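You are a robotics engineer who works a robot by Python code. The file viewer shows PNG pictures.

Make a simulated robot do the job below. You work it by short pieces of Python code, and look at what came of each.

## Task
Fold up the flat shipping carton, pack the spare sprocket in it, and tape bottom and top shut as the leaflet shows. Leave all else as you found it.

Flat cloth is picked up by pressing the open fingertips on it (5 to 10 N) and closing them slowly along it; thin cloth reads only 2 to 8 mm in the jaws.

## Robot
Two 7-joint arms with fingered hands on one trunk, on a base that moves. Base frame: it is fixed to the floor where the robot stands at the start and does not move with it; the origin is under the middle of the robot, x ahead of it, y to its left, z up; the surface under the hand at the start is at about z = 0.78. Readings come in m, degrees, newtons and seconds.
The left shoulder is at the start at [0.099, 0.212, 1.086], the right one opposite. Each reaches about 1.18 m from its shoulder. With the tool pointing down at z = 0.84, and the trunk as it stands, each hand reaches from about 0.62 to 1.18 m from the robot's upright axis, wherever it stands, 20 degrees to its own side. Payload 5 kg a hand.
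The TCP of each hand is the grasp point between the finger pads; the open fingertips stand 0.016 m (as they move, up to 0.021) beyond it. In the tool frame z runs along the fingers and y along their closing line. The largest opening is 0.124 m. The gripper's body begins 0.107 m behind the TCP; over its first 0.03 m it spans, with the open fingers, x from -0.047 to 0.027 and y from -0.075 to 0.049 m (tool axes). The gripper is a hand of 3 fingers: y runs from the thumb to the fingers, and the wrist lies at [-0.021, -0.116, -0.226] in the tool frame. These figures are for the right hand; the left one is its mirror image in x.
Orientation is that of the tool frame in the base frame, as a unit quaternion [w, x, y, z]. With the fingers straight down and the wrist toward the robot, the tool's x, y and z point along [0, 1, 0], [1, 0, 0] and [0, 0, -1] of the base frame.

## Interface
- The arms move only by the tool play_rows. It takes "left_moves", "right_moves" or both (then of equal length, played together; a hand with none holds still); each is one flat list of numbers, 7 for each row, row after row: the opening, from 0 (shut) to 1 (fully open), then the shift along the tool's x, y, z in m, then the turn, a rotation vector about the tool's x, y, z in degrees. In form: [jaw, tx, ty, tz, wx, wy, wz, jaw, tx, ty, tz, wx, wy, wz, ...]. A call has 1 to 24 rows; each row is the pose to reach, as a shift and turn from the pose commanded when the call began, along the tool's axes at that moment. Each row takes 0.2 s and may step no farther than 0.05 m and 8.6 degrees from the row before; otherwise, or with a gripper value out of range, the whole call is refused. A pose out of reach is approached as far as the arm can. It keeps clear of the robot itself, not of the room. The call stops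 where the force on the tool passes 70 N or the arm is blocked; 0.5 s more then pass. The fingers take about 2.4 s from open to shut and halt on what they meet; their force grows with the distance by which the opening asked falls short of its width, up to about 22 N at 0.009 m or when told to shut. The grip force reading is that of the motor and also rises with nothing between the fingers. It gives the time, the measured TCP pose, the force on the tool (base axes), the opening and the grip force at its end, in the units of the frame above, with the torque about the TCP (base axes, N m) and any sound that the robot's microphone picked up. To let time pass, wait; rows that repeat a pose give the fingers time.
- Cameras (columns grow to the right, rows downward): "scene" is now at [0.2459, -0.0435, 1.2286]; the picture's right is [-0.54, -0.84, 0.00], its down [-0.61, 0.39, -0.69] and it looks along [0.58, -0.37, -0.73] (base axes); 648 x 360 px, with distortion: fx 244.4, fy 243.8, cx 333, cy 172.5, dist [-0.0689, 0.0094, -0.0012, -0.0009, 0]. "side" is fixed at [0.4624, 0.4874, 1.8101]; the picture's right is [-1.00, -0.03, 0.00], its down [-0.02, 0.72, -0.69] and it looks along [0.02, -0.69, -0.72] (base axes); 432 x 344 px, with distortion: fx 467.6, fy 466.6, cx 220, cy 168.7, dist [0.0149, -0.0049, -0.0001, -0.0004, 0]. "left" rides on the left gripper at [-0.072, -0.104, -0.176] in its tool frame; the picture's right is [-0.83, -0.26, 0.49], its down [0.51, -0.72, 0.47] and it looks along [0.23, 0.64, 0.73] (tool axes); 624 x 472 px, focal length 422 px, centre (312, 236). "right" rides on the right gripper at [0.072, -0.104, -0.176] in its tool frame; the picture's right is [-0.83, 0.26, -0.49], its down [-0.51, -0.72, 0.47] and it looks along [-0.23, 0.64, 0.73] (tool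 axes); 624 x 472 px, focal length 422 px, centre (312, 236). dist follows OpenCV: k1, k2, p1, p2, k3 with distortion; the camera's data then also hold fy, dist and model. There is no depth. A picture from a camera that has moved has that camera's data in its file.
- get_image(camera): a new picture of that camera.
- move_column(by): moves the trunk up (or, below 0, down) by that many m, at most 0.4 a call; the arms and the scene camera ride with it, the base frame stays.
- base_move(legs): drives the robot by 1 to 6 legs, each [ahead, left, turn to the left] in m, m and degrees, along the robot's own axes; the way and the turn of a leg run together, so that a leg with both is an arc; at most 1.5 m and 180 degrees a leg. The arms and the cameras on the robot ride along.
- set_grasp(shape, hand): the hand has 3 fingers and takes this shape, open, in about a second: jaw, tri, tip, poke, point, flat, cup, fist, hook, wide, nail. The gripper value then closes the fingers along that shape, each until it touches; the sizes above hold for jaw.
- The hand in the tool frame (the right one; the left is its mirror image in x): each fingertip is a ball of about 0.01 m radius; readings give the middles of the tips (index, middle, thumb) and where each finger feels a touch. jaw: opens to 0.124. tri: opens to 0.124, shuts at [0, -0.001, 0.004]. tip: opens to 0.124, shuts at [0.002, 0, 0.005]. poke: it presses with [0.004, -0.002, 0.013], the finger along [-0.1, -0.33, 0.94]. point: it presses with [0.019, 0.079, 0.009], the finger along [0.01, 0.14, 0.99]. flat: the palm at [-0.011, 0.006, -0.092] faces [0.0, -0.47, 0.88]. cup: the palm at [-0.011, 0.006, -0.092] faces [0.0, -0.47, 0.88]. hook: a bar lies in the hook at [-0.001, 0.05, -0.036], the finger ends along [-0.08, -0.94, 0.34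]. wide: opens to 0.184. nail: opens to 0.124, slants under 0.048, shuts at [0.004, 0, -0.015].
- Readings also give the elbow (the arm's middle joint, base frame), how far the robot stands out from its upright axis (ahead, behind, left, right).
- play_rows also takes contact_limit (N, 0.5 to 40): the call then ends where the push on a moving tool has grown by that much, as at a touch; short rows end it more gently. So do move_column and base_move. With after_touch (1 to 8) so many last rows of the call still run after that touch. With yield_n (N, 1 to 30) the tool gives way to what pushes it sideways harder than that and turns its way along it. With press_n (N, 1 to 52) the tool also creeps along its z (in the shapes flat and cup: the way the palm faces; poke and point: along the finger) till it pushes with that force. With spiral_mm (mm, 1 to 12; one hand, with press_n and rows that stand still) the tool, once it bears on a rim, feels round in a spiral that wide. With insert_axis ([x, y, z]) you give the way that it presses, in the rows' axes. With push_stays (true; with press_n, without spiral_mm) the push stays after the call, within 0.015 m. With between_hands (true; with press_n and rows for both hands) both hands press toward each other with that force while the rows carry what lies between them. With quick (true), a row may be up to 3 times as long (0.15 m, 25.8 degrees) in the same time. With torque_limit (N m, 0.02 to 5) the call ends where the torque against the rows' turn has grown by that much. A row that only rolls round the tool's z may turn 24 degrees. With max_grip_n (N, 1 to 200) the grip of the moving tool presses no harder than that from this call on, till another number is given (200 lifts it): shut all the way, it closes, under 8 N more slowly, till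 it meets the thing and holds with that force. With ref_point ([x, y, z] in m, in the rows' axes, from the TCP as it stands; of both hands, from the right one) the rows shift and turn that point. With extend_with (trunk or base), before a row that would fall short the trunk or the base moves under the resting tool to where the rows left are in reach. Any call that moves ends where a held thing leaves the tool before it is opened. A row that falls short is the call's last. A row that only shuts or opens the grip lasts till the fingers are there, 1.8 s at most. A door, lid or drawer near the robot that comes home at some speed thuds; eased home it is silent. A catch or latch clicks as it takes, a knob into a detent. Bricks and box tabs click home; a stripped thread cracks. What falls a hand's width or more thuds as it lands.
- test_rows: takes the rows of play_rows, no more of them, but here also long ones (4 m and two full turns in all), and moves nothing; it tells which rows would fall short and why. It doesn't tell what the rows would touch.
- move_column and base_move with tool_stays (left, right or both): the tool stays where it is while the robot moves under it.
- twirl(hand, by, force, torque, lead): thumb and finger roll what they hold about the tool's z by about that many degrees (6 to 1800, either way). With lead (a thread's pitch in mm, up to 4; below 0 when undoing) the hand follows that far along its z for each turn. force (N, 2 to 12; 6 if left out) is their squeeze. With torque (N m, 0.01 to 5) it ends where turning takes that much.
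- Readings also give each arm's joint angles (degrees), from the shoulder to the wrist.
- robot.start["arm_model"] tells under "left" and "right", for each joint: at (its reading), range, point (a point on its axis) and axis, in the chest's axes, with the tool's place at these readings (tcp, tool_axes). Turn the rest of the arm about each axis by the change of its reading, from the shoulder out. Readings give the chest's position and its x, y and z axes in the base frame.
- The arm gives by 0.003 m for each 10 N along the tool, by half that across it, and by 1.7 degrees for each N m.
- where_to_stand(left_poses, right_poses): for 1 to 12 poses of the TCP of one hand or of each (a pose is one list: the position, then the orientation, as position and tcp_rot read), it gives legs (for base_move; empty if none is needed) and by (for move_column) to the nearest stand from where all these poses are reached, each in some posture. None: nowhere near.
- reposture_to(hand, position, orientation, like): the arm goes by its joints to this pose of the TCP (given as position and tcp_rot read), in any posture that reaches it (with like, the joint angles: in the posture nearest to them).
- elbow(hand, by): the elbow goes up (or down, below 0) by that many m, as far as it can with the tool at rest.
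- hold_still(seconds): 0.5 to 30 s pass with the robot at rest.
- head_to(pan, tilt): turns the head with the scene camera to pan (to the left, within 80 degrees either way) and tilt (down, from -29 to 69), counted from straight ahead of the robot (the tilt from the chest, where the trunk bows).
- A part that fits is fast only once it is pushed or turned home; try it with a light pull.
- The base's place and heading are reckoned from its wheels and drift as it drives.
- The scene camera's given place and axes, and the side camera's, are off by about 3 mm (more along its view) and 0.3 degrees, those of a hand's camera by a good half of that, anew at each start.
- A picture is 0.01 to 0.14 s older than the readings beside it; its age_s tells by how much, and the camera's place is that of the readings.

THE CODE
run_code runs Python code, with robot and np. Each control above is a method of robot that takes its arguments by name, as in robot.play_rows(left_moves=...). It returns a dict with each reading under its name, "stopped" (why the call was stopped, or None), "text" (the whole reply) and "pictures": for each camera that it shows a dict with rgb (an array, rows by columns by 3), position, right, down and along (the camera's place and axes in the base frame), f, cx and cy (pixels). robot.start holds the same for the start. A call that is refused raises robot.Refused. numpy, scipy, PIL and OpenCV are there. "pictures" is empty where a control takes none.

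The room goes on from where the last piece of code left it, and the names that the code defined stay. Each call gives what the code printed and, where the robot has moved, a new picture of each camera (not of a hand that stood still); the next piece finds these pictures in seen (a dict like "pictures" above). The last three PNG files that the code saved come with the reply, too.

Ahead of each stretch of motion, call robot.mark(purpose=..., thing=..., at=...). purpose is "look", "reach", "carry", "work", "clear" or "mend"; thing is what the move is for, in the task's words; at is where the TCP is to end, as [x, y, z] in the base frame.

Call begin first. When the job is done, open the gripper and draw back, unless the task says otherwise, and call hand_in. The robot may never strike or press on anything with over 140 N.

Request:
begin()

```text
The code runs in /workdir/runs/start0.
time: 0.0
left_position: [0.6518, -0.003, 0.9031]
left_tcp_rot: [0.001, 0.707, 0.707, -0.001]
left_wrist_force: [0.4, 0.0, 0.1]
left_moment: [0.02, -0.02, 0.03]
left_width: 0.1236
left_gripper_force: 0.1
left_shape: jaw
left_fingertips: [[-0.009, 0.0717, 0.0039], [0.0161, 0.072, 0.0043], [-0.0006, -0.0723, 0.0011]]
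left_joint angles: [98.5, 25.9, -54.2, 126.3, 39.7, -115.2, 69.3]
left_elbow: [0.5033, 0.3945, 0.9002]
right_position: [0.6411, -0.5399, 0.9652]
right_tcp_rot: [0.0, 0.707, 0.707, 0.001]
right_wrist_force: [0.0, -0.3, 0.5]
right_moment: [0.0, 0.02, 0.04]
right_width: 0.1237
right_gripper_force: 0.0
right_shape: jaw
right_fingertips: [[0.0088, 0.0718, 0.0043], [-0.0171, 0.0726, 0.0044], [0.0001, -0.0723, 0.0022]]
right_joint angles: [51.4, 107.6, -14.9, 114.3, 91.2, -49.5, 25.0]
right_elbow: [0.0962, -0.6691, 1.2261]
trunk travel left (down, up): [-0.275, 0.288]
robot x, y, heading: [-0.0038, 0.0022, -0.2]
stands out: [0.748, 0.297, 0.483, 0.756]
chest position: [0.0826, 0.0004, 1.0985]
chest axes: [[0.8074, 0.0, -0.59], [0.0, 1.0, 0.0], [0.59, 0.0, 0.8074]]
head pan, tilt: [-32.6, 46.5]
at 0 s; pictures: scene, right, left, side
```

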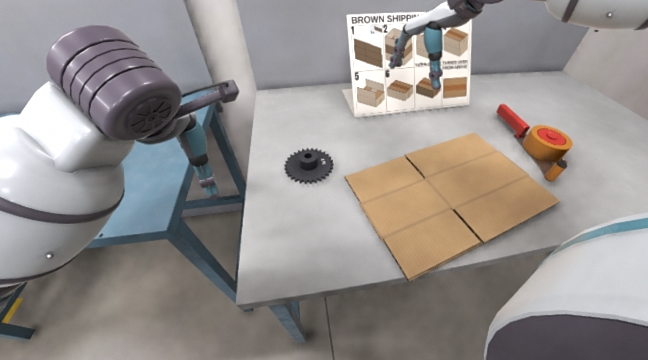

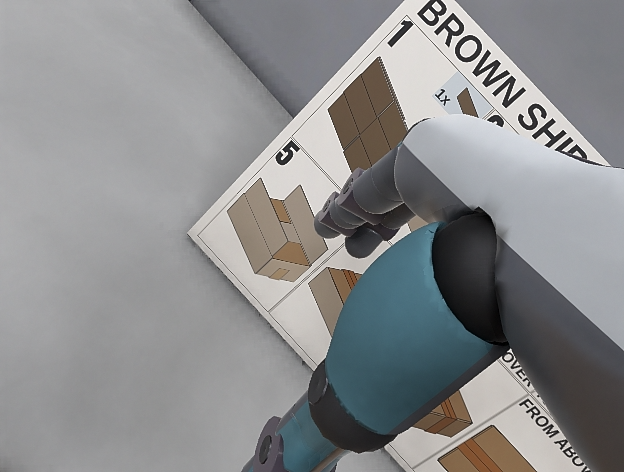

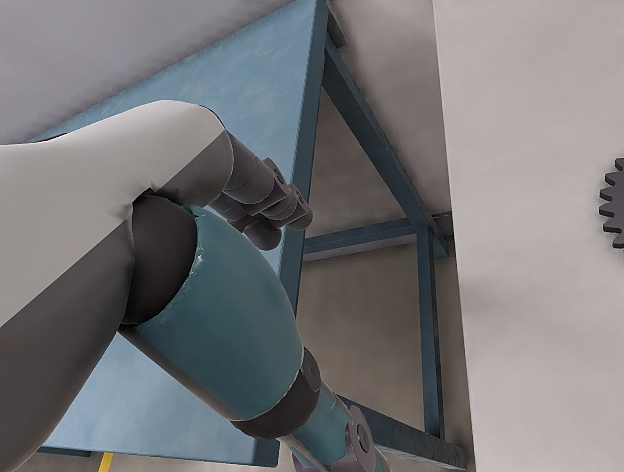

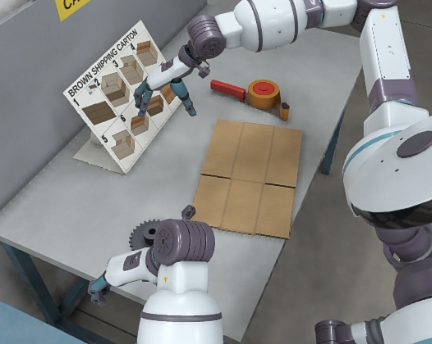

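```python
import os, json
print(os.getcwd(), os.listdir('.'))
s=robot.start
for k,v in s.items():
    if k not in ('pictures','text'): print(k, v)
for c,p in s['pictures'].items():
    print(c, {k:(v if k!='rgb' else v.shape) for k,v in p.items()})
from PIL import Image
def save(p,name,scale=3,box=None):
    im=Image.fromarray(p['rgb'] if isinstance(p,dict) else p)
    if box: im=im.crop(box)
    im=im.resize((int(im.width*scale),int(im.height*scale)),Image.LANCZOS)
    im.save(name)
save(s['pictures']['scene'],'a.png',3)
save(s['pictures']['side'],'b.png',4)
save(s['pictures']['scene'],'c.png',8,(335,0,485,125))
print([x for x in dir(robot) if not x.startswith('_')])
```

```text
/workdir/runs/start0 ['now.json', '.link', '.new', '.mark', '.shown', 'printed.txt', 'pics']
stopped None
time 0.0
left_position [0.6518, -0.003, 0.9031]
left_tcp_rot [0.001, 0.707, 0.707, -0.001]
left_wrist_force [0.4, 0.0, 0.1]
left_moment [0.02, -0.02, 0.03]
left_width 0.1236
left_gripper_force 0.1
left_shape jaw
left_fingertips [[-0.009, 0.0717, 0.0039], [0.0161, 0.072, 0.0043], [-0.0006, -0.0723, 0.0011]]
left_joint angles [98.5, 25.9, -54.2, 126.3, 39.7, -115.2, 69.3]
left_elbow [0.5033, 0.3945, 0.9002]
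right_position [0.6411, -0.5399, 0.9652]
right_tcp_rot [0.0, 0.707, 0.707, 0.001]
right_wrist_force [0.0, -0.3, 0.5]
right_moment [0.0, 0.02, 0.04]
right_width 0.1237
right_gripper_force 0.0
right_shape jaw
right_fingertips [[0.0088, 0.0718, 0.0043], [-0.0171, 0.0726, 0.0044], [0.0001, -0.0723, 0.0022]]
right_joint angles [51.4, 107.6, -14.9, 114.3, 91.2, -49.5, 25.0]
right_elbow [0.0962, -0.6691, 1.2261]
trunk travel left (down, up) [-0.275, 0.288]
robot x, y, heading [-0.0038, 0.0022, -0.2]
stands out [0.748, 0.297, 0.483, 0.756]
chest position [0.0826, 0.0004, 1.0985]
chest axes [[0.8074, 0.0, -0.59], [0.0, 1.0, 0.0], [0.59, 0.0, 0.8074]]
head pan, tilt [-32.6, 46.5]
arm_model {'left': {'at': [98.48, 25.88, -54.21, 126.31, 39.66, -115.17, 69.29], 'range': [[-66.0, 170.0], [-23.0, 147.0], [-147.0, 147.0], [2.0, 144.0], [-164.0, 164.0], [-115.0, 115.0], [-172.0, 172.0]], 'point': [[0.02, 0.1279, 0.0], [0.02, 0.2117, 0.0], [0.1477, 0.2744, 0.019], [0.4552, 0.3943, 0.0861], [0.4421, 0.2718, 0.1641], [0.3478, 0.0176, 0.2931], [0.4004, 0.0176, 0.2772]], 'axis': [[0.0, -1.0, 0.0], [-0.1475, 0.0, 0.9891], [-0.8899, -0.4365, -0.1327], [0.3721, -0.5261, -0.7647], [0.3142, 0.8466, -0.4296], [-0.271, -0.3537, -0.8952], [-0.9571, -0.0001, 0.2897]], 'slides': [False, False, False, False, False, False, False], 'tcp': [0.5743, -0.0038, 0.1793], 'tool_axes': [[-0.0001, 1.0, -0.0001], [0.8074, 0.0001, 0.59], [0.59, 0.0, -0.8074]]}, 'right': {'at': [51.4, 107.65, -14.92, 114.26, 91.18, -49.46, 24.97], 'range': [[-66.0, 170.0], [-23.0, 147.0], [-147.0, 147.0], [2.0, 144.0], [-164.0, 164.0], [-115.0, 115.0], [-172.0, 172.0]], 'point': [[0.02, -0.128, 0.0], [0.02, -0.2117, 0.0], [-0.014, -0.3485, 0.0271], [-0.0648, -0.6704, 0.1121], [0.0553, -0.6575, 0.1938], [0.3021, -0.5613, 0.3352], [0.3547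, -0.5613, 0.3193]], 'axis': [[0.0, -1.0, 0.0], [-0.6239, 0.0, -0.7815], [-0.2369, -0.9529, 0.1891], [-0.559, 0.2929, 0.7757], [0.8218, 0.3204, 0.4712], [0.122, -0.9067, 0.4037], [0.9571, -0.0002, -0.2897]], 'slides': [False, False, False, False, False, False, False], 'tcp': [0.5286, -0.54, 0.2215], 'tool_axes': [[0.0003, 1.0, 0.0004], [0.8074, -0.0005, 0.59], [0.59, 0.0001, -0.8074]]}}
scene {'position': array([ 0.2459, -0.0435,  1.2286]), 'right': array([-0.5383, -0.8427,  0.    ]), 'down': array([-0.6113,  0.3905, -0.6883]), 'along': array([ 0.5801, -0.3706, -0.7254]), 'f': 244.4, 'cx': 333.0, 'cy': 172.5, 'fy': 243.8, 'dist': array([-0.0689,  0.0094, -0.0012, -0.0009,  0.    ]), 'model': 'radial', 'age_s': 0.031, 'rgb': (360, 648, 3)}
right {'position': array([ 0.5359, -0.4665,  1.141 ]), 'right': array([ 0.2621, -0.8306,  0.4914]), 'down': array([-0.7217, -0.5068, -0.4716]), 'along': array([ 0.6407, -0.231 , -0.7323]), 'f': 421.6, 'cx': 312.0, 'cy': 236.0, 'age_s': 0.025, 'rgb': (472, 624, 3)}
left {'position': array([ 0.5492, -0.0743,  1.0787]), 'right': array([-0.2622, -0.8292, -0.4937]), 'down': array([-0.7217,  0.5081, -0.4701]), 'along': array([ 0.6406,  0.233 , -0.7316]), 'f': 421.6, 'cx': 312.0, 'cy': 236.0, 'age_s': 0.032, 'rgb': (472, 624, 3)}
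side {'position': array([0.4624, 0.4874, 1.8101]), 'right': array([-0.9996, -0.0292,  0.    ]), 'down': array([-0.0211,  0.7235, -0.69  ]), 'along': array([ 0.0201, -0.6897, -0.7238]), 'f': 467.6, 'cx': 220.0, 'cy': 168.7, 'fy': 466.6, 'dist': array([ 0.0149, -0.0049, -0.0001, -0.0004,  0.    ]), 'model': 'radial', 'age_s': 0.098, 'rgb': (344, 432, 3)}
['Refused', 'start']
at 0 s; pictures: a.png, b.png, c.png
```

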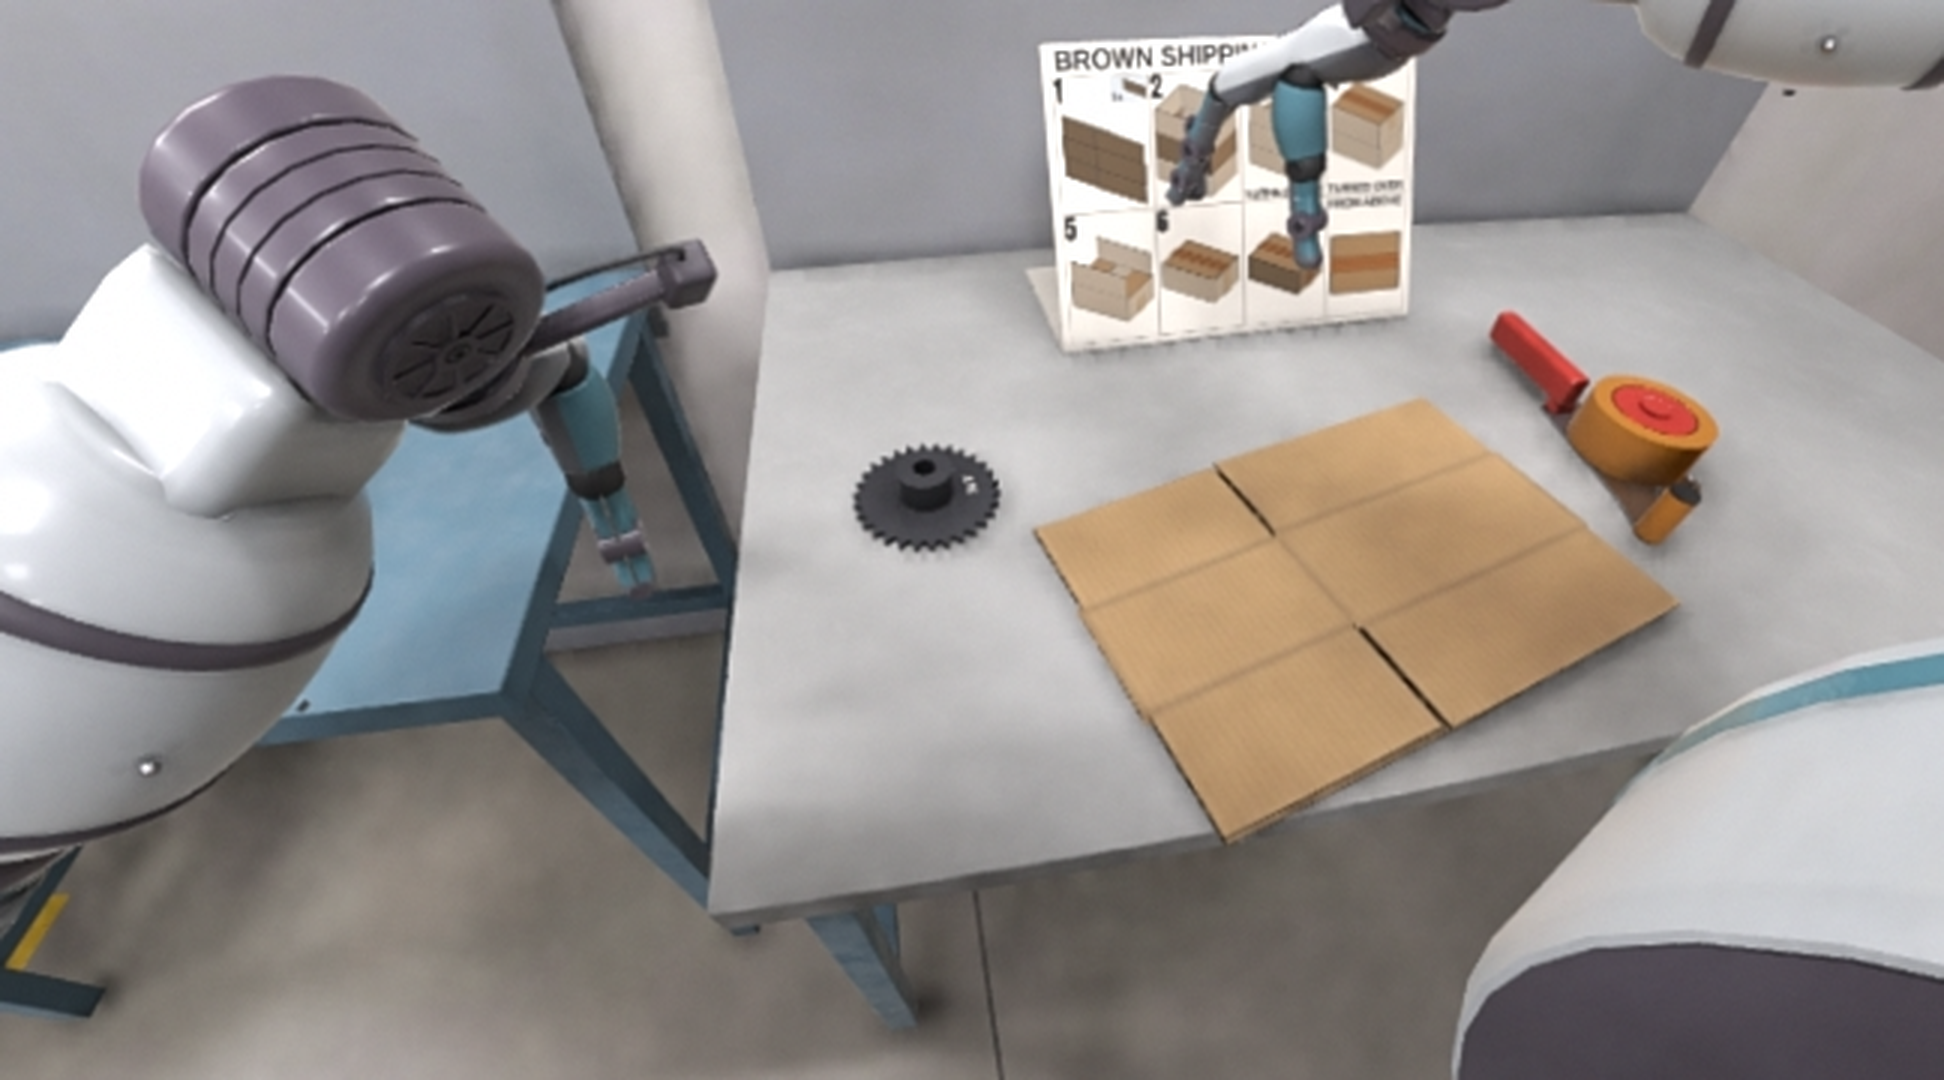

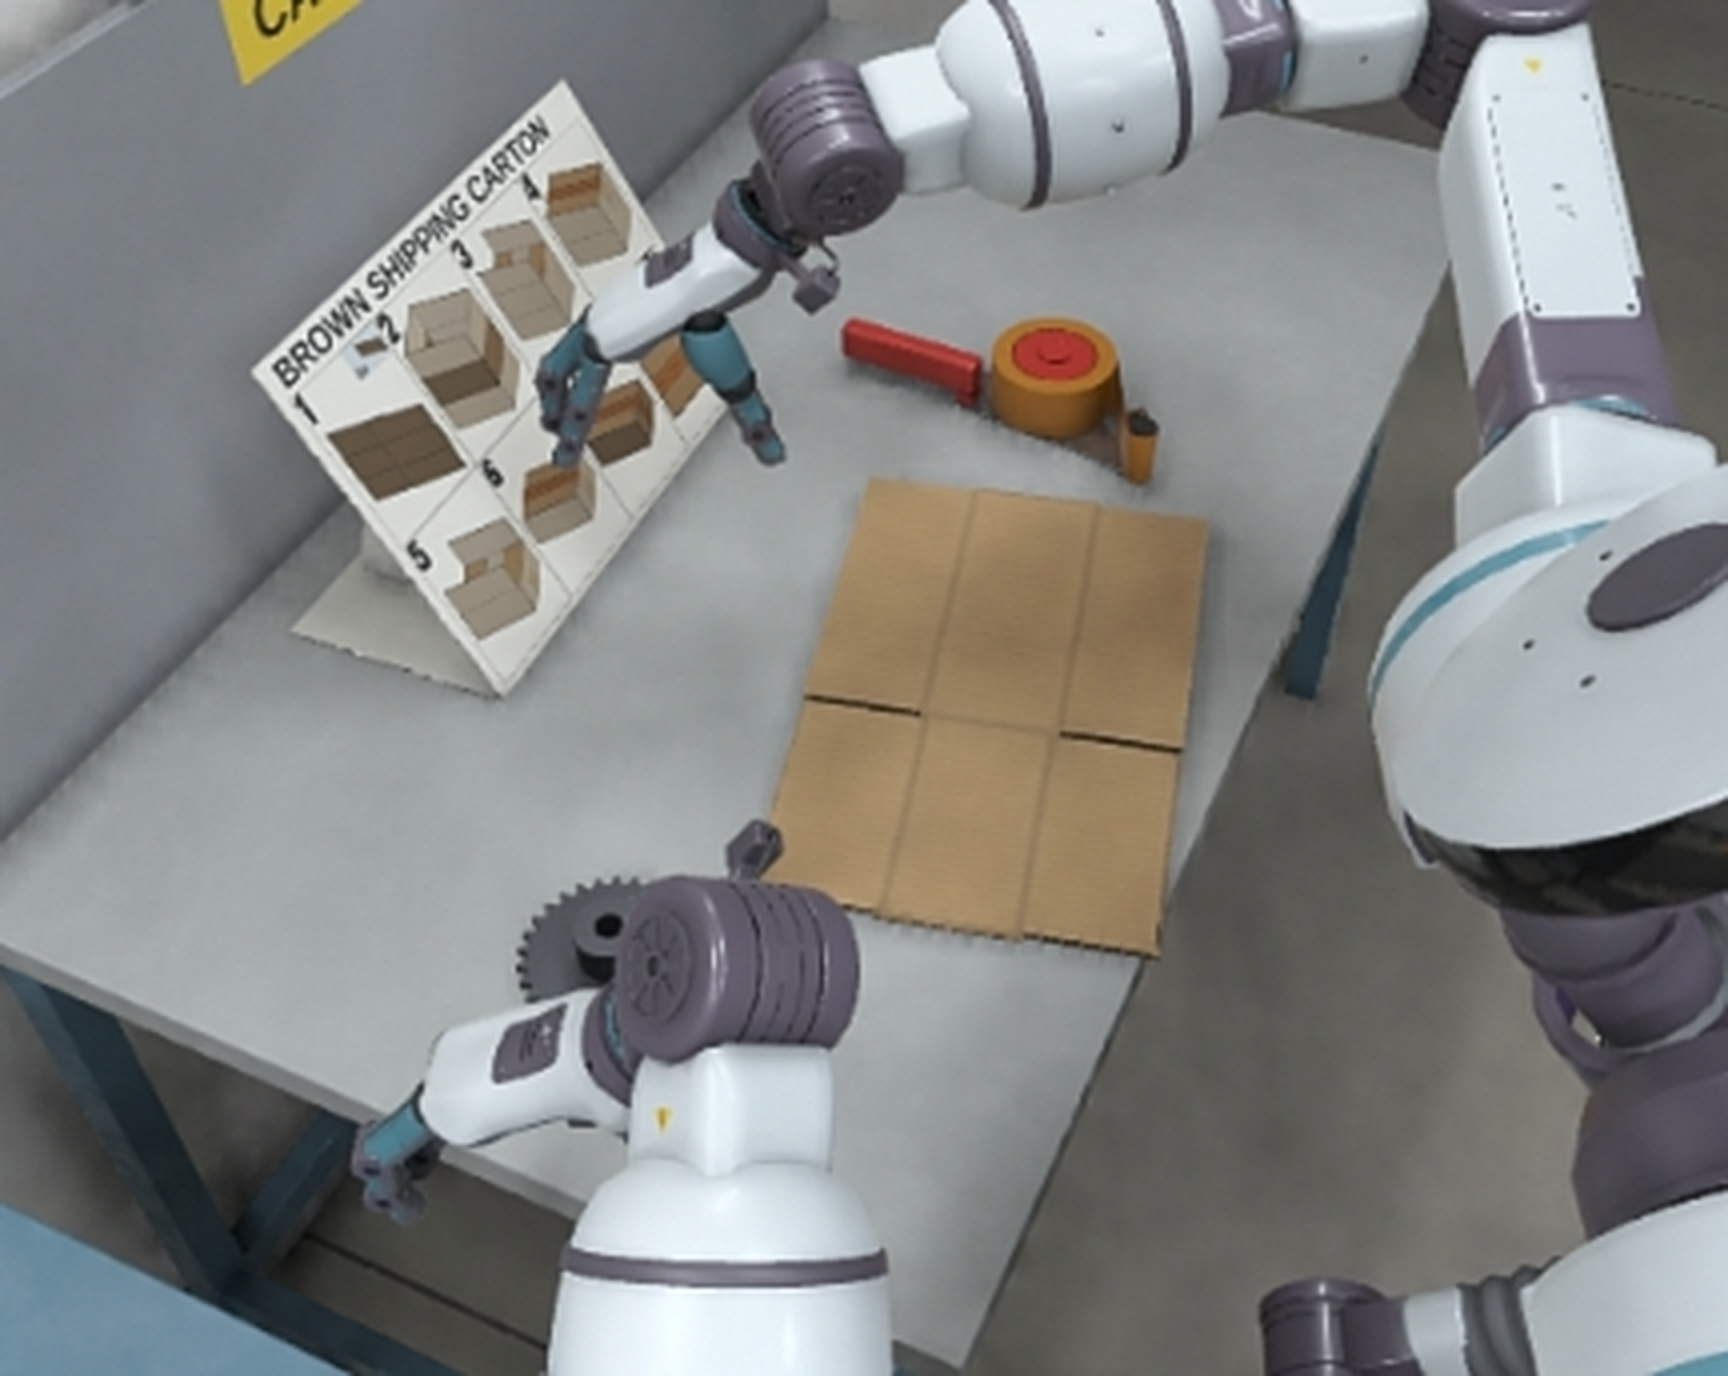

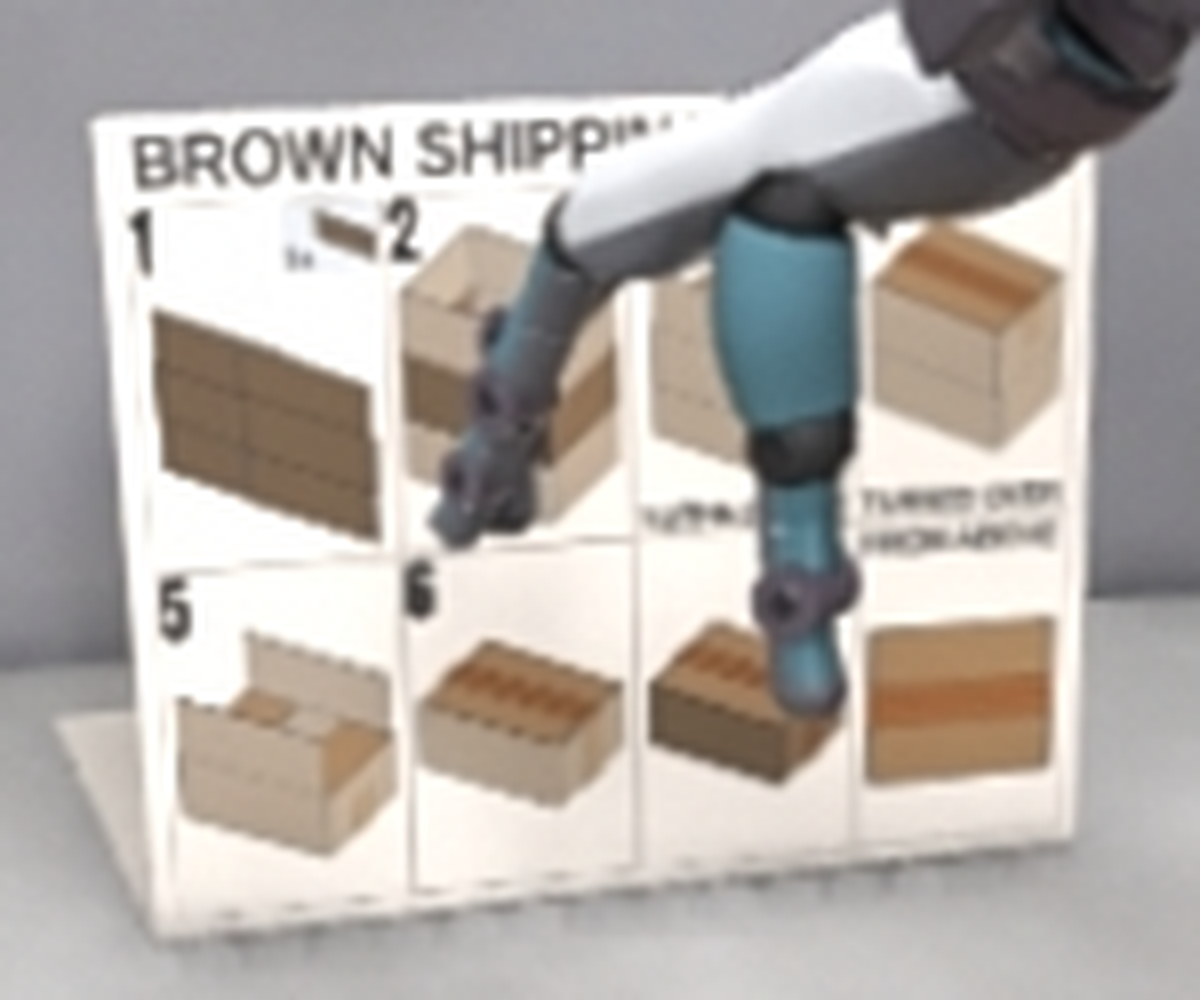

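```python
import cv2, time
from scipy.spatial.transform import Rotation as Rot
np.set_printoptions(precision=4,suppress=True,linewidth=150)
def Kd(p):
    K=np.array([[p['f'],0,p['cx']],[0,p.get('fy',p['f']),p['cy']],[0,0,1.]])
    d=np.array(p.get('dist',np.zeros(5)),float)
    return K,d
def Rcam(p):
    R=np.array([p['right'],p['down'],p['along']],float)
    u,_,vt=np.linalg.svd(R); return u@vt
def ray(p,uv):
    K,d=Kd(p)
    xy=cv2.undistortPointsIter(np.array(uv,float).reshape(-1,1,2),K,d,None,None,(3,50,1e-9)).reshape(-1,2)
    v=np.c_[xy,np.ones(len(xy))]@Rcam(p)
    v/=np.linalg.norm(v,axis=1,keepdims=True)
    return v if np.ndim(uv)>1 else v[0]
def onz(p,uv,z):
    v=ray(p,uv); o=np.array(p['position'])
    t=(z-o[2])/v[...,2]
    return o+v*(t[...,None] if np.ndim(t) else t)
def onplane(p,uv,P0,n):
    v=ray(p,uv); o=np.array(p['position']); n=np.array(n,float)
    t=((np.array(P0)-o)@n)/(v@n)
    return o+v*(t[...,None] if np.ndim(t) else t)
def proj(p,X):
    K,d=Kd(p); R=Rcam(p)
    Xc=(np.atleast_2d(X)-p['position'])@R.T
    uv,_=cv2.projectPoints(Xc.reshape(-1,1,3).astype(float),np.zeros(3),np.zeros(3),K,d)
    uv=uv.reshape(-1,2)
    return uv if np.ndim(X)>1 else uv[0]
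def tri(*pairs):
    A=np.zeros((3,3));b=np.zeros(3)
    for p,uv in pairs:
        v=ray(p,uv);M=np.eye(3)-np.outer(v,v);A+=M;b+=M@p['position']
    X=np.linalg.solve(A,b)
    return X,[round(float(np.linalg.norm(proj(p,X)-uv)),2) for p,uv in pairs]
r=robot.get_image(camera='scene'); print(type(r), list(r.keys()))
def getpic(cam):
    r=robot.get_image(camera=cam)
    return r['pictures'][cam] if 'pictures' in r else r
def avgpic(cam,n=6):
    ps=[getpic(cam) for i in range(n)]
    p=dict(ps[-1]); p['rgb']=np.clip(np.mean([q['rgb'].astype(float) for q in ps],0)+0.5,0,255).astype(np.uint8)
    return p
S0=avgpic('scene');D0=avgpic('side');R0=avgpic('right')
print(np.abs(S0['rgb'].astype(int)-s['pictures']['scene']['rgb']).mean())
from PIL import ImageDraw
def zoom(p,name,box=None,scale=6,grid=10,pts=None,lines=None):
    rgb=p['rgb'] if isinstance(p,dict) else p
    if box is None: box=(0,0,rgb.shape[1],rgb.shape[0])
    box=tuple(int(b) for b in box)
    im=Image.fromarray(rgb).crop(box)
    im=im.resize((int(im.width*scale),int(im.height*scale)),Image.BICUBIC)
    d=ImageDraw.Draw(im)
    T=lambda u,v:((u+0.5-box[0])*scale,(v+0.5-box[1])*scale)
    if grid:
        for u in range((box[0]//grid+1)*grid,box[2],grid):
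            x,_=T(u,0); d.line([(x,0),(x,8)],fill=(255,0,0)); d.text((x+2,8),str(u),fill=(255,0,0))
        for v in range((box[1]//grid+1)*grid,box[3],grid):
            _,y=T(0,v); d.line([(0,y),(8,y)],fill=(255,0,0)); d.text((10,y-4),str(v),fill=(255,0,0))
    if pts is not None:
        for X in pts:
            uv=proj(p,np.array(X,float)) if len(X)==3 else X
            x,y=T(*uv); d.ellipse([x-3,y-3,x+3,y+3],outline=(0,255,0))
    if lines is not None:
        for L in lines:
            L=np.array(L,float)
            if L.shape[1]==3:
                LL=np.vstack([np.linspace(L[i],L[i+1],10) for i in range(len(L)-1)])
                if ((LL-p['position'])@p['along']).min()<0.01: continue
                uv=proj(p,LL)
            else: uv=L
            d.line([T(*q) for q in uv],fill=(0,255,255))
    im.save(name)
zoom(S0,'a.png',(330,90,590,290),6)
zoom(D0,'b.png',(180,70,320,250),8)
zoom(R0,'c.png',None,2.5,50)
```

```text
<class 'dict'> ['stopped', 'text', 'taken', 'pictures']
0.681345736168267
at 0 s; pictures: a.png, b.png, c.png
```

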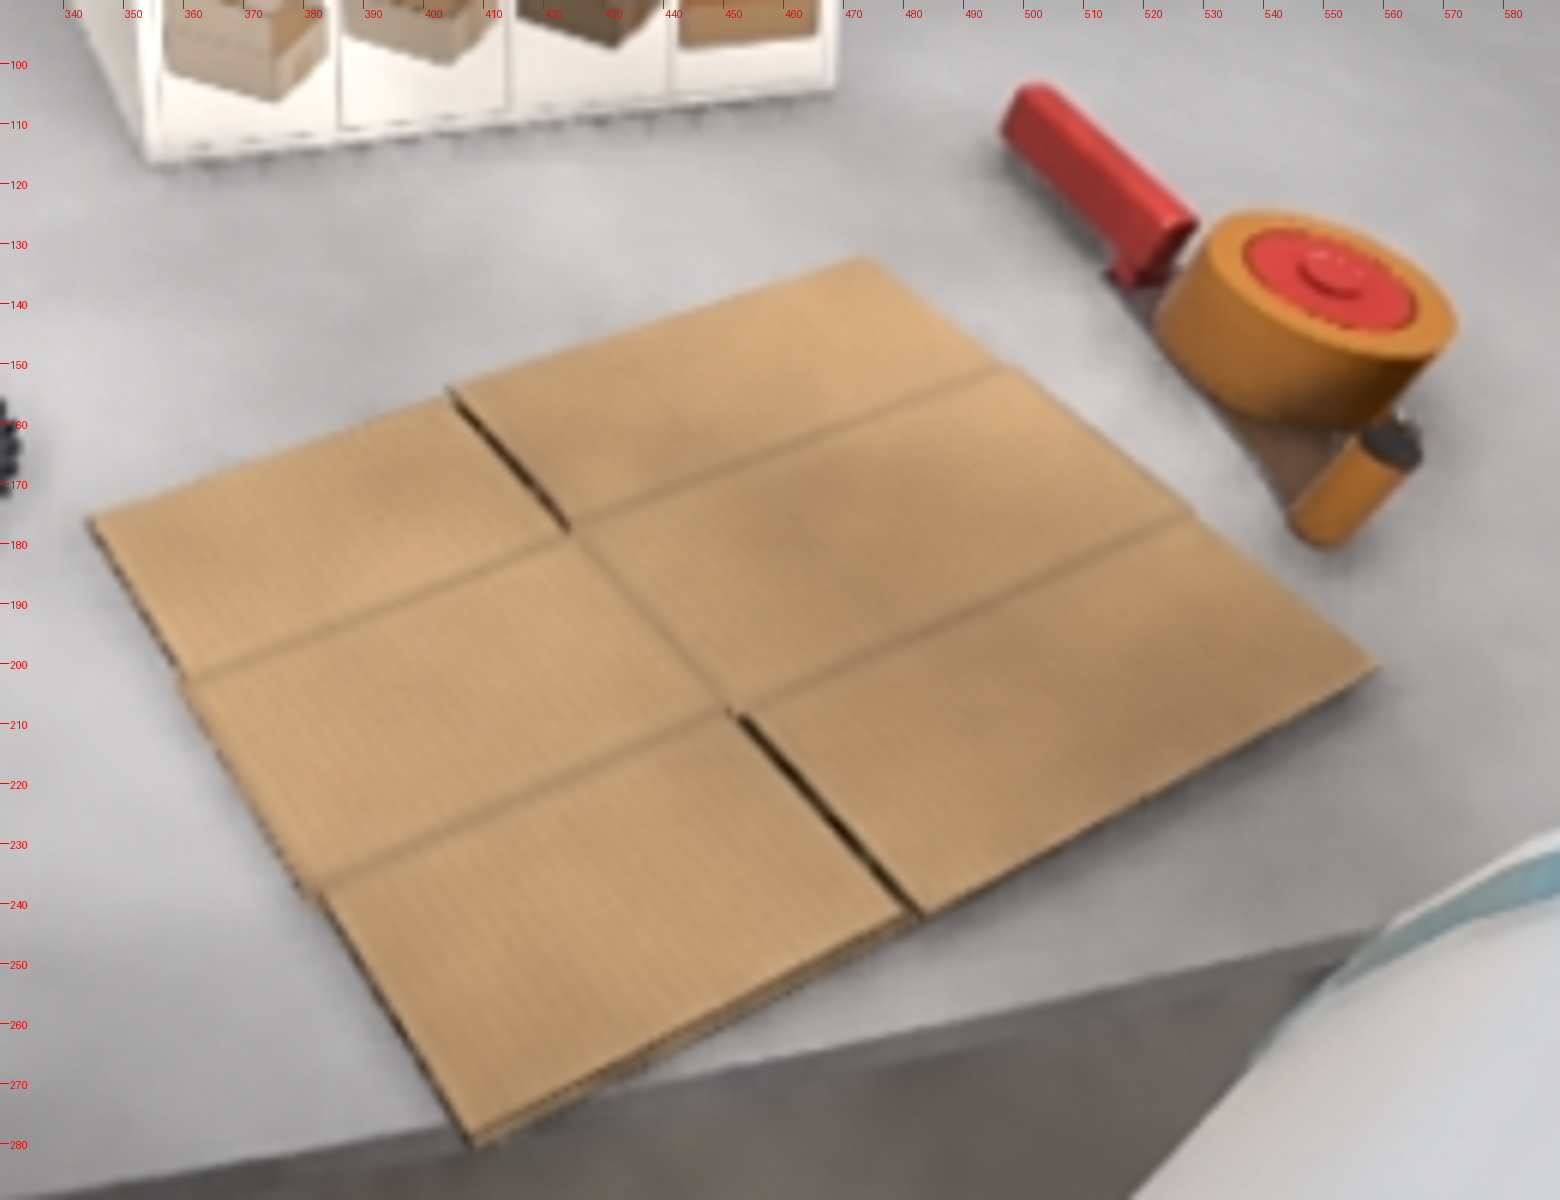

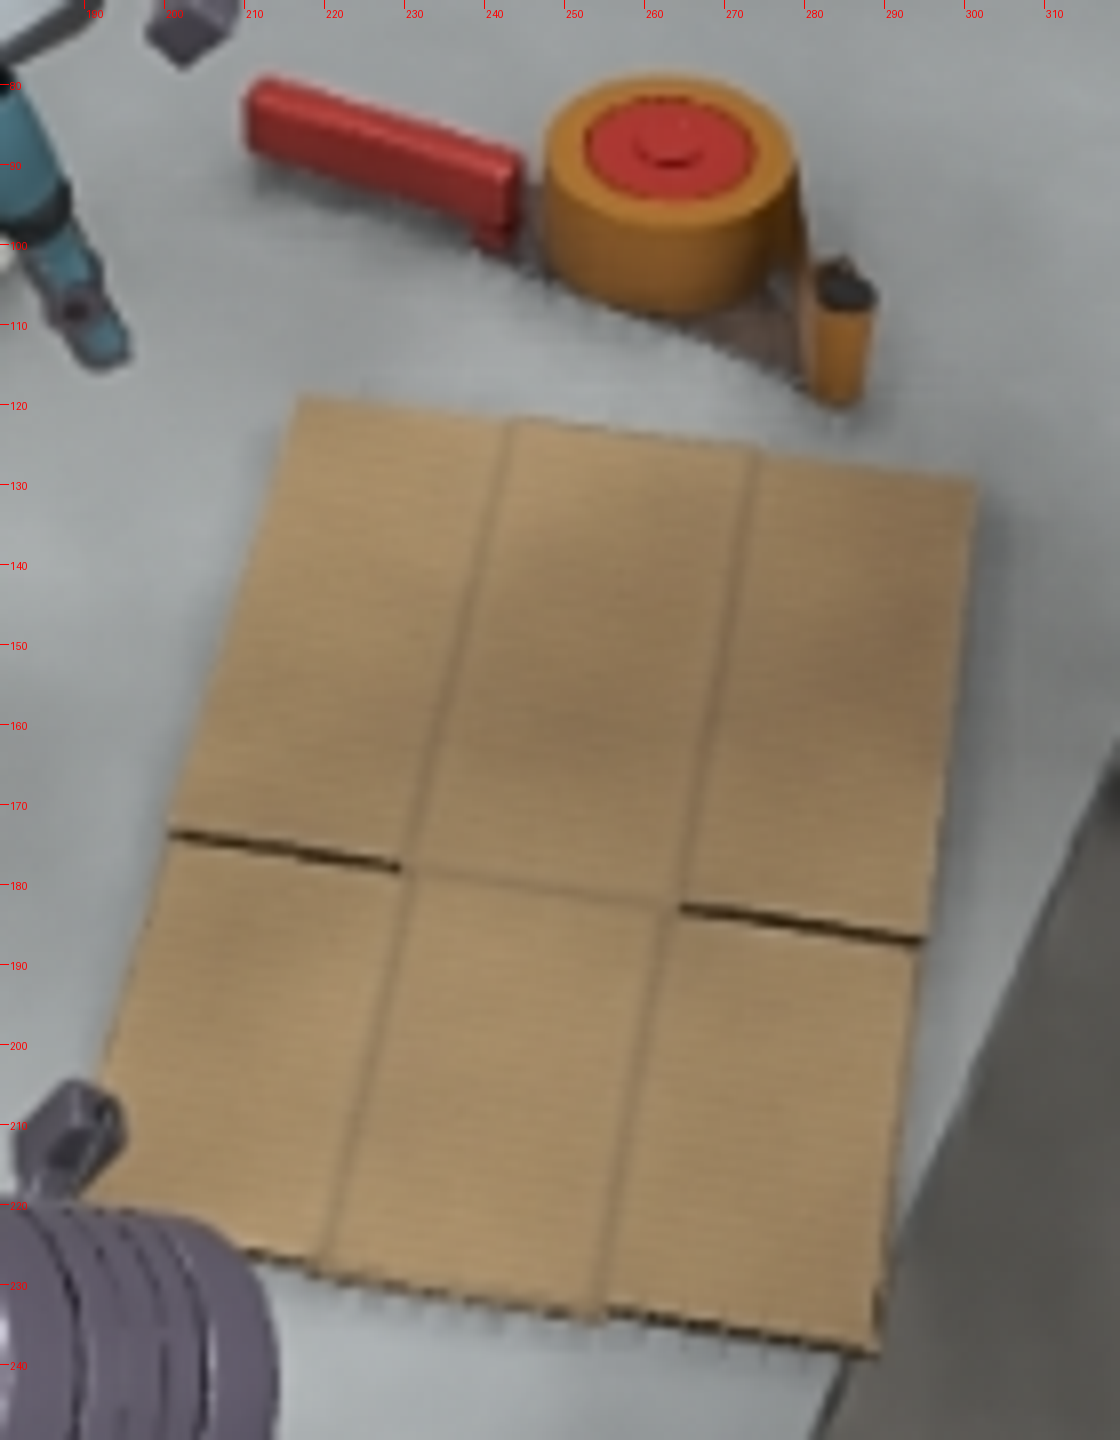

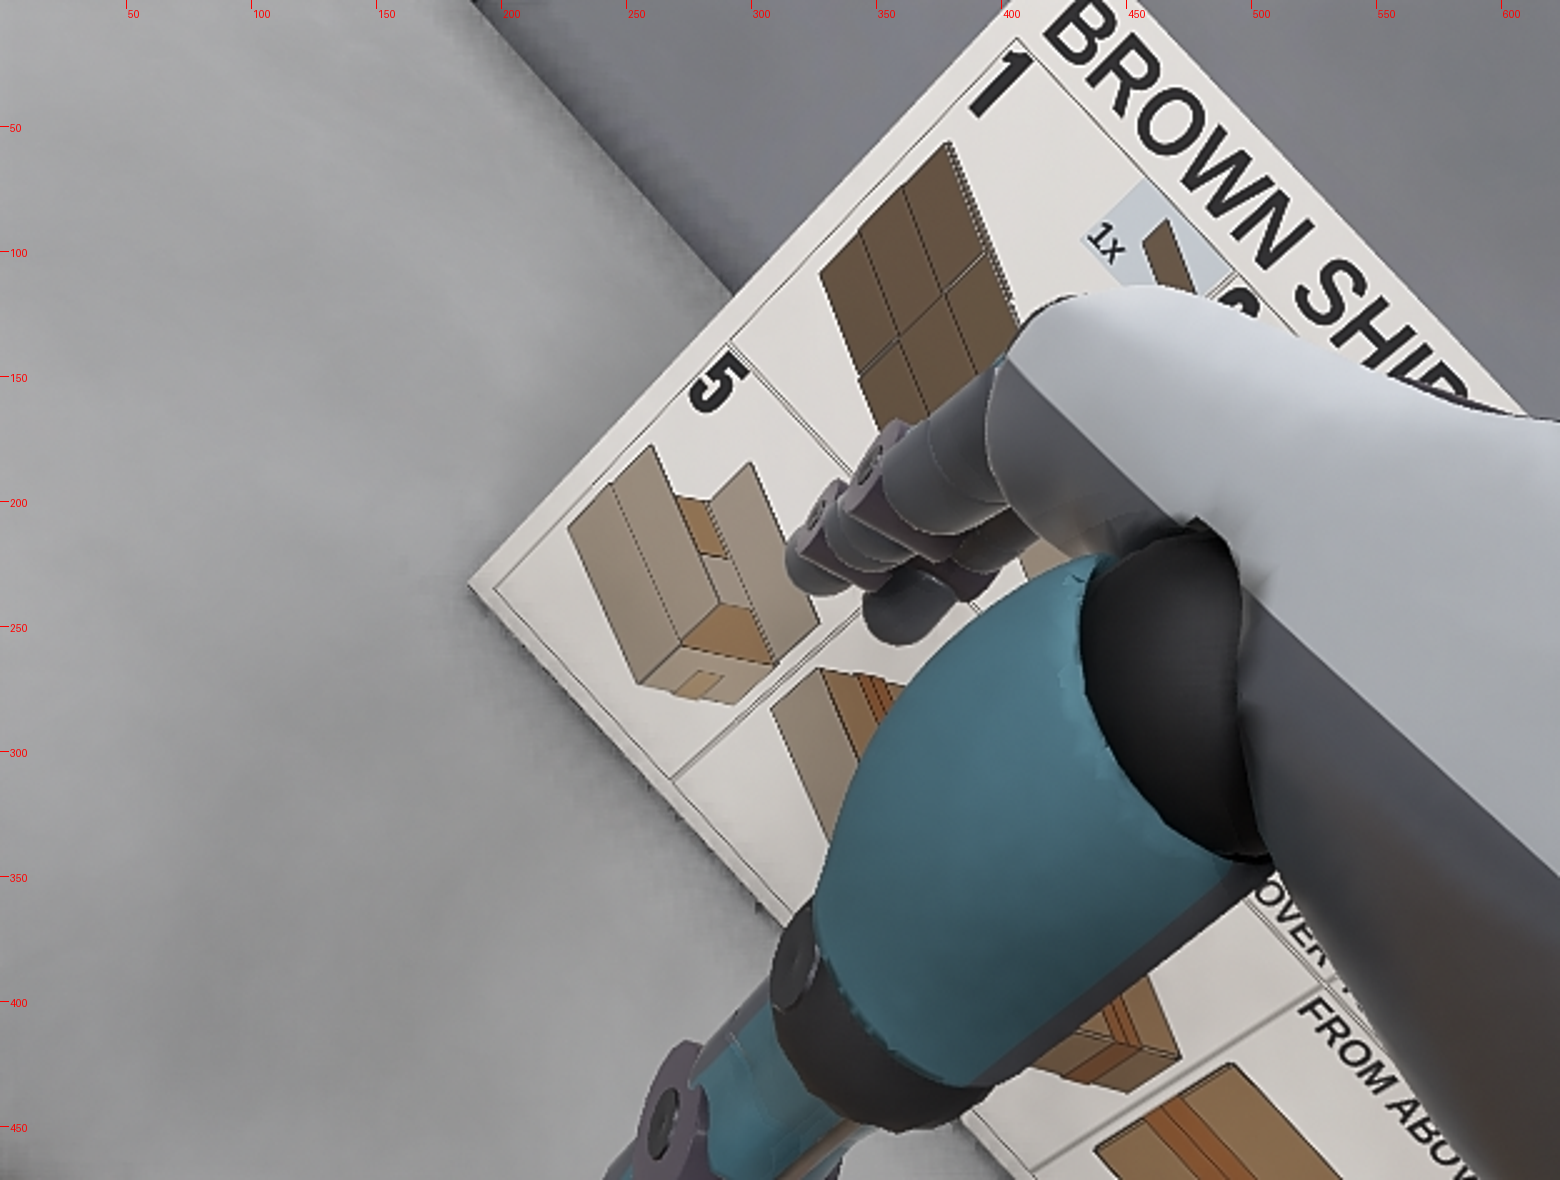

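```python
P={'farR':((473.8,131.8),(216.8,119.1)),'nearR':((559.5,200.5),(301.8,129.9)),'farslit':((404.2,154.6),(200.8,173.5)),'farslit_in':((424.7,178.2),(229.8,178)),
'nearslit_in':((452,208.2),(264.5,182.9)),'nearslit':((482.5,242),(295.1,187.3)),'nearL':((408.5,279),(289.5,238.3)),
'hub':((551.5,134.3),(262.8,86.8)),'roller':((561.2,163.5),(285.2,105.3)),'sprk':((308,155.5),(151.3,231))}
for k,(a,b) in P.items():
    X,e=tri((S0,a),(D0,b)); print(k,X,e, onz(S0,a,0.787),onz(D0,b,0.787))
print('farL',onz(S0,(344,176),0.787))
for uv in [(237,304),(256,90),(560,244),(400,277),(562,70)]: print('table',uv,onz(S0,uv,0.78))
for uv in [(240,341),(0,236),(362,39),(207,4)]: print('table side',uv,onz(D0,uv,0.78))
print('leaflet',tri((S0,(354,116.5)),(D0,(125.5,174))),tri((S0,(346,14.5)),(D0,(63,93))),tri((S0,(472.5,11)),(D0,(140,20))), onz(S0,(468.5,104.5),0.78))
zoom(S0,'a.png',(485,90,585,195),12)
zoom(D0,'b.png',(200,70,300,130),14)
zoom(D0,'c.png',(55,15,190,180),8)
```

```text
farR [ 0.5077 -0.7112  0.7939] [0.34, 0.27] [ 0.5119 -0.7234  0.787 ] [ 0.5083 -0.718   0.787 ]
nearR [ 0.2308 -0.658   0.7981] [0.42, 0.25] [ 0.231  -0.6728  0.787 ] [ 0.2276 -0.6715  0.787 ]
farslit [ 0.5472 -0.4602  0.7935] [0.09, 0.08] [ 0.5518 -0.4668  0.787 ] [ 0.5477 -0.4659  0.787 ]
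farslit_in [ 0.4607 -0.4486  0.788 ] [0.2, 0.16] [ 0.461  -0.4489  0.787 ] [ 0.4607 -0.4502  0.787 ]
nearslit_in [ 0.36   -0.4203  0.8016] [0.05, 0.04] [ 0.3639 -0.433   0.787 ] [ 0.3585 -0.4336  0.787 ]
nearslit [ 0.2728 -0.4061  0.8016] [0.03, 0.02] [ 0.2738 -0.4185  0.787 ] [ 0.2701 -0.4189  0.787 ]
nearL [ 0.3019 -0.2364  0.7928] [1.51, 0.99] [ 0.3044 -0.2412  0.787 ] [ 0.2996 -0.238   0.787 ]
hub [ 0.354  -0.8325  0.8383] [0.35, 0.23] [ 0.3686 -0.9348  0.787 ] [ 0.3476 -0.9032  0.787 ]
roller [ 0.2832 -0.7398  0.8322] [0.85, 0.51] [ 0.2886 -0.8166  0.787 ] [ 0.2735 -0.7986  0.787 ]
sprk [ 0.6637 -0.235   0.8104] [0.3, 0.29] [ 0.6878 -0.2466  0.787 ] [ 0.6681 -0.2511  0.787 ]
farL [ 0.5745 -0.2855  0.787 ]
table (237, 304) [0.4309 0.0327 0.78  ]
table (256, 90) [ 1.1269 -0.2593  0.78  ]
table (560, 244) [ 0.1749 -0.5607  0.78  ]
table (400, 277) [ 0.3167 -0.2338  0.78  ]
table (562, 70) [ 0.5834 -1.5543  0.78  ]
table side (240, 341) [0.4304 0.0406 0.78  ]
table side (0, 236) [ 1.0702 -0.2286  0.78  ]
table side (362, 39) [-0.0735 -1.2523  0.78  ]
table side (207, 4) [ 0.5808 -1.535   0.78  ]
leaflet (array([ 0.7731, -0.4599,  0.7852]), [0.2, 0.21]) (array([ 0.912 , -0.5138,  1.0422]), [0.32, 0.32]) (array([ 0.7625, -0.9111,  1.0414]), [0.95, 0.8]) [ 0.6263 -0.8607  0.78  ]
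at 0 s; pictures: a.png, b.png, c.png
```

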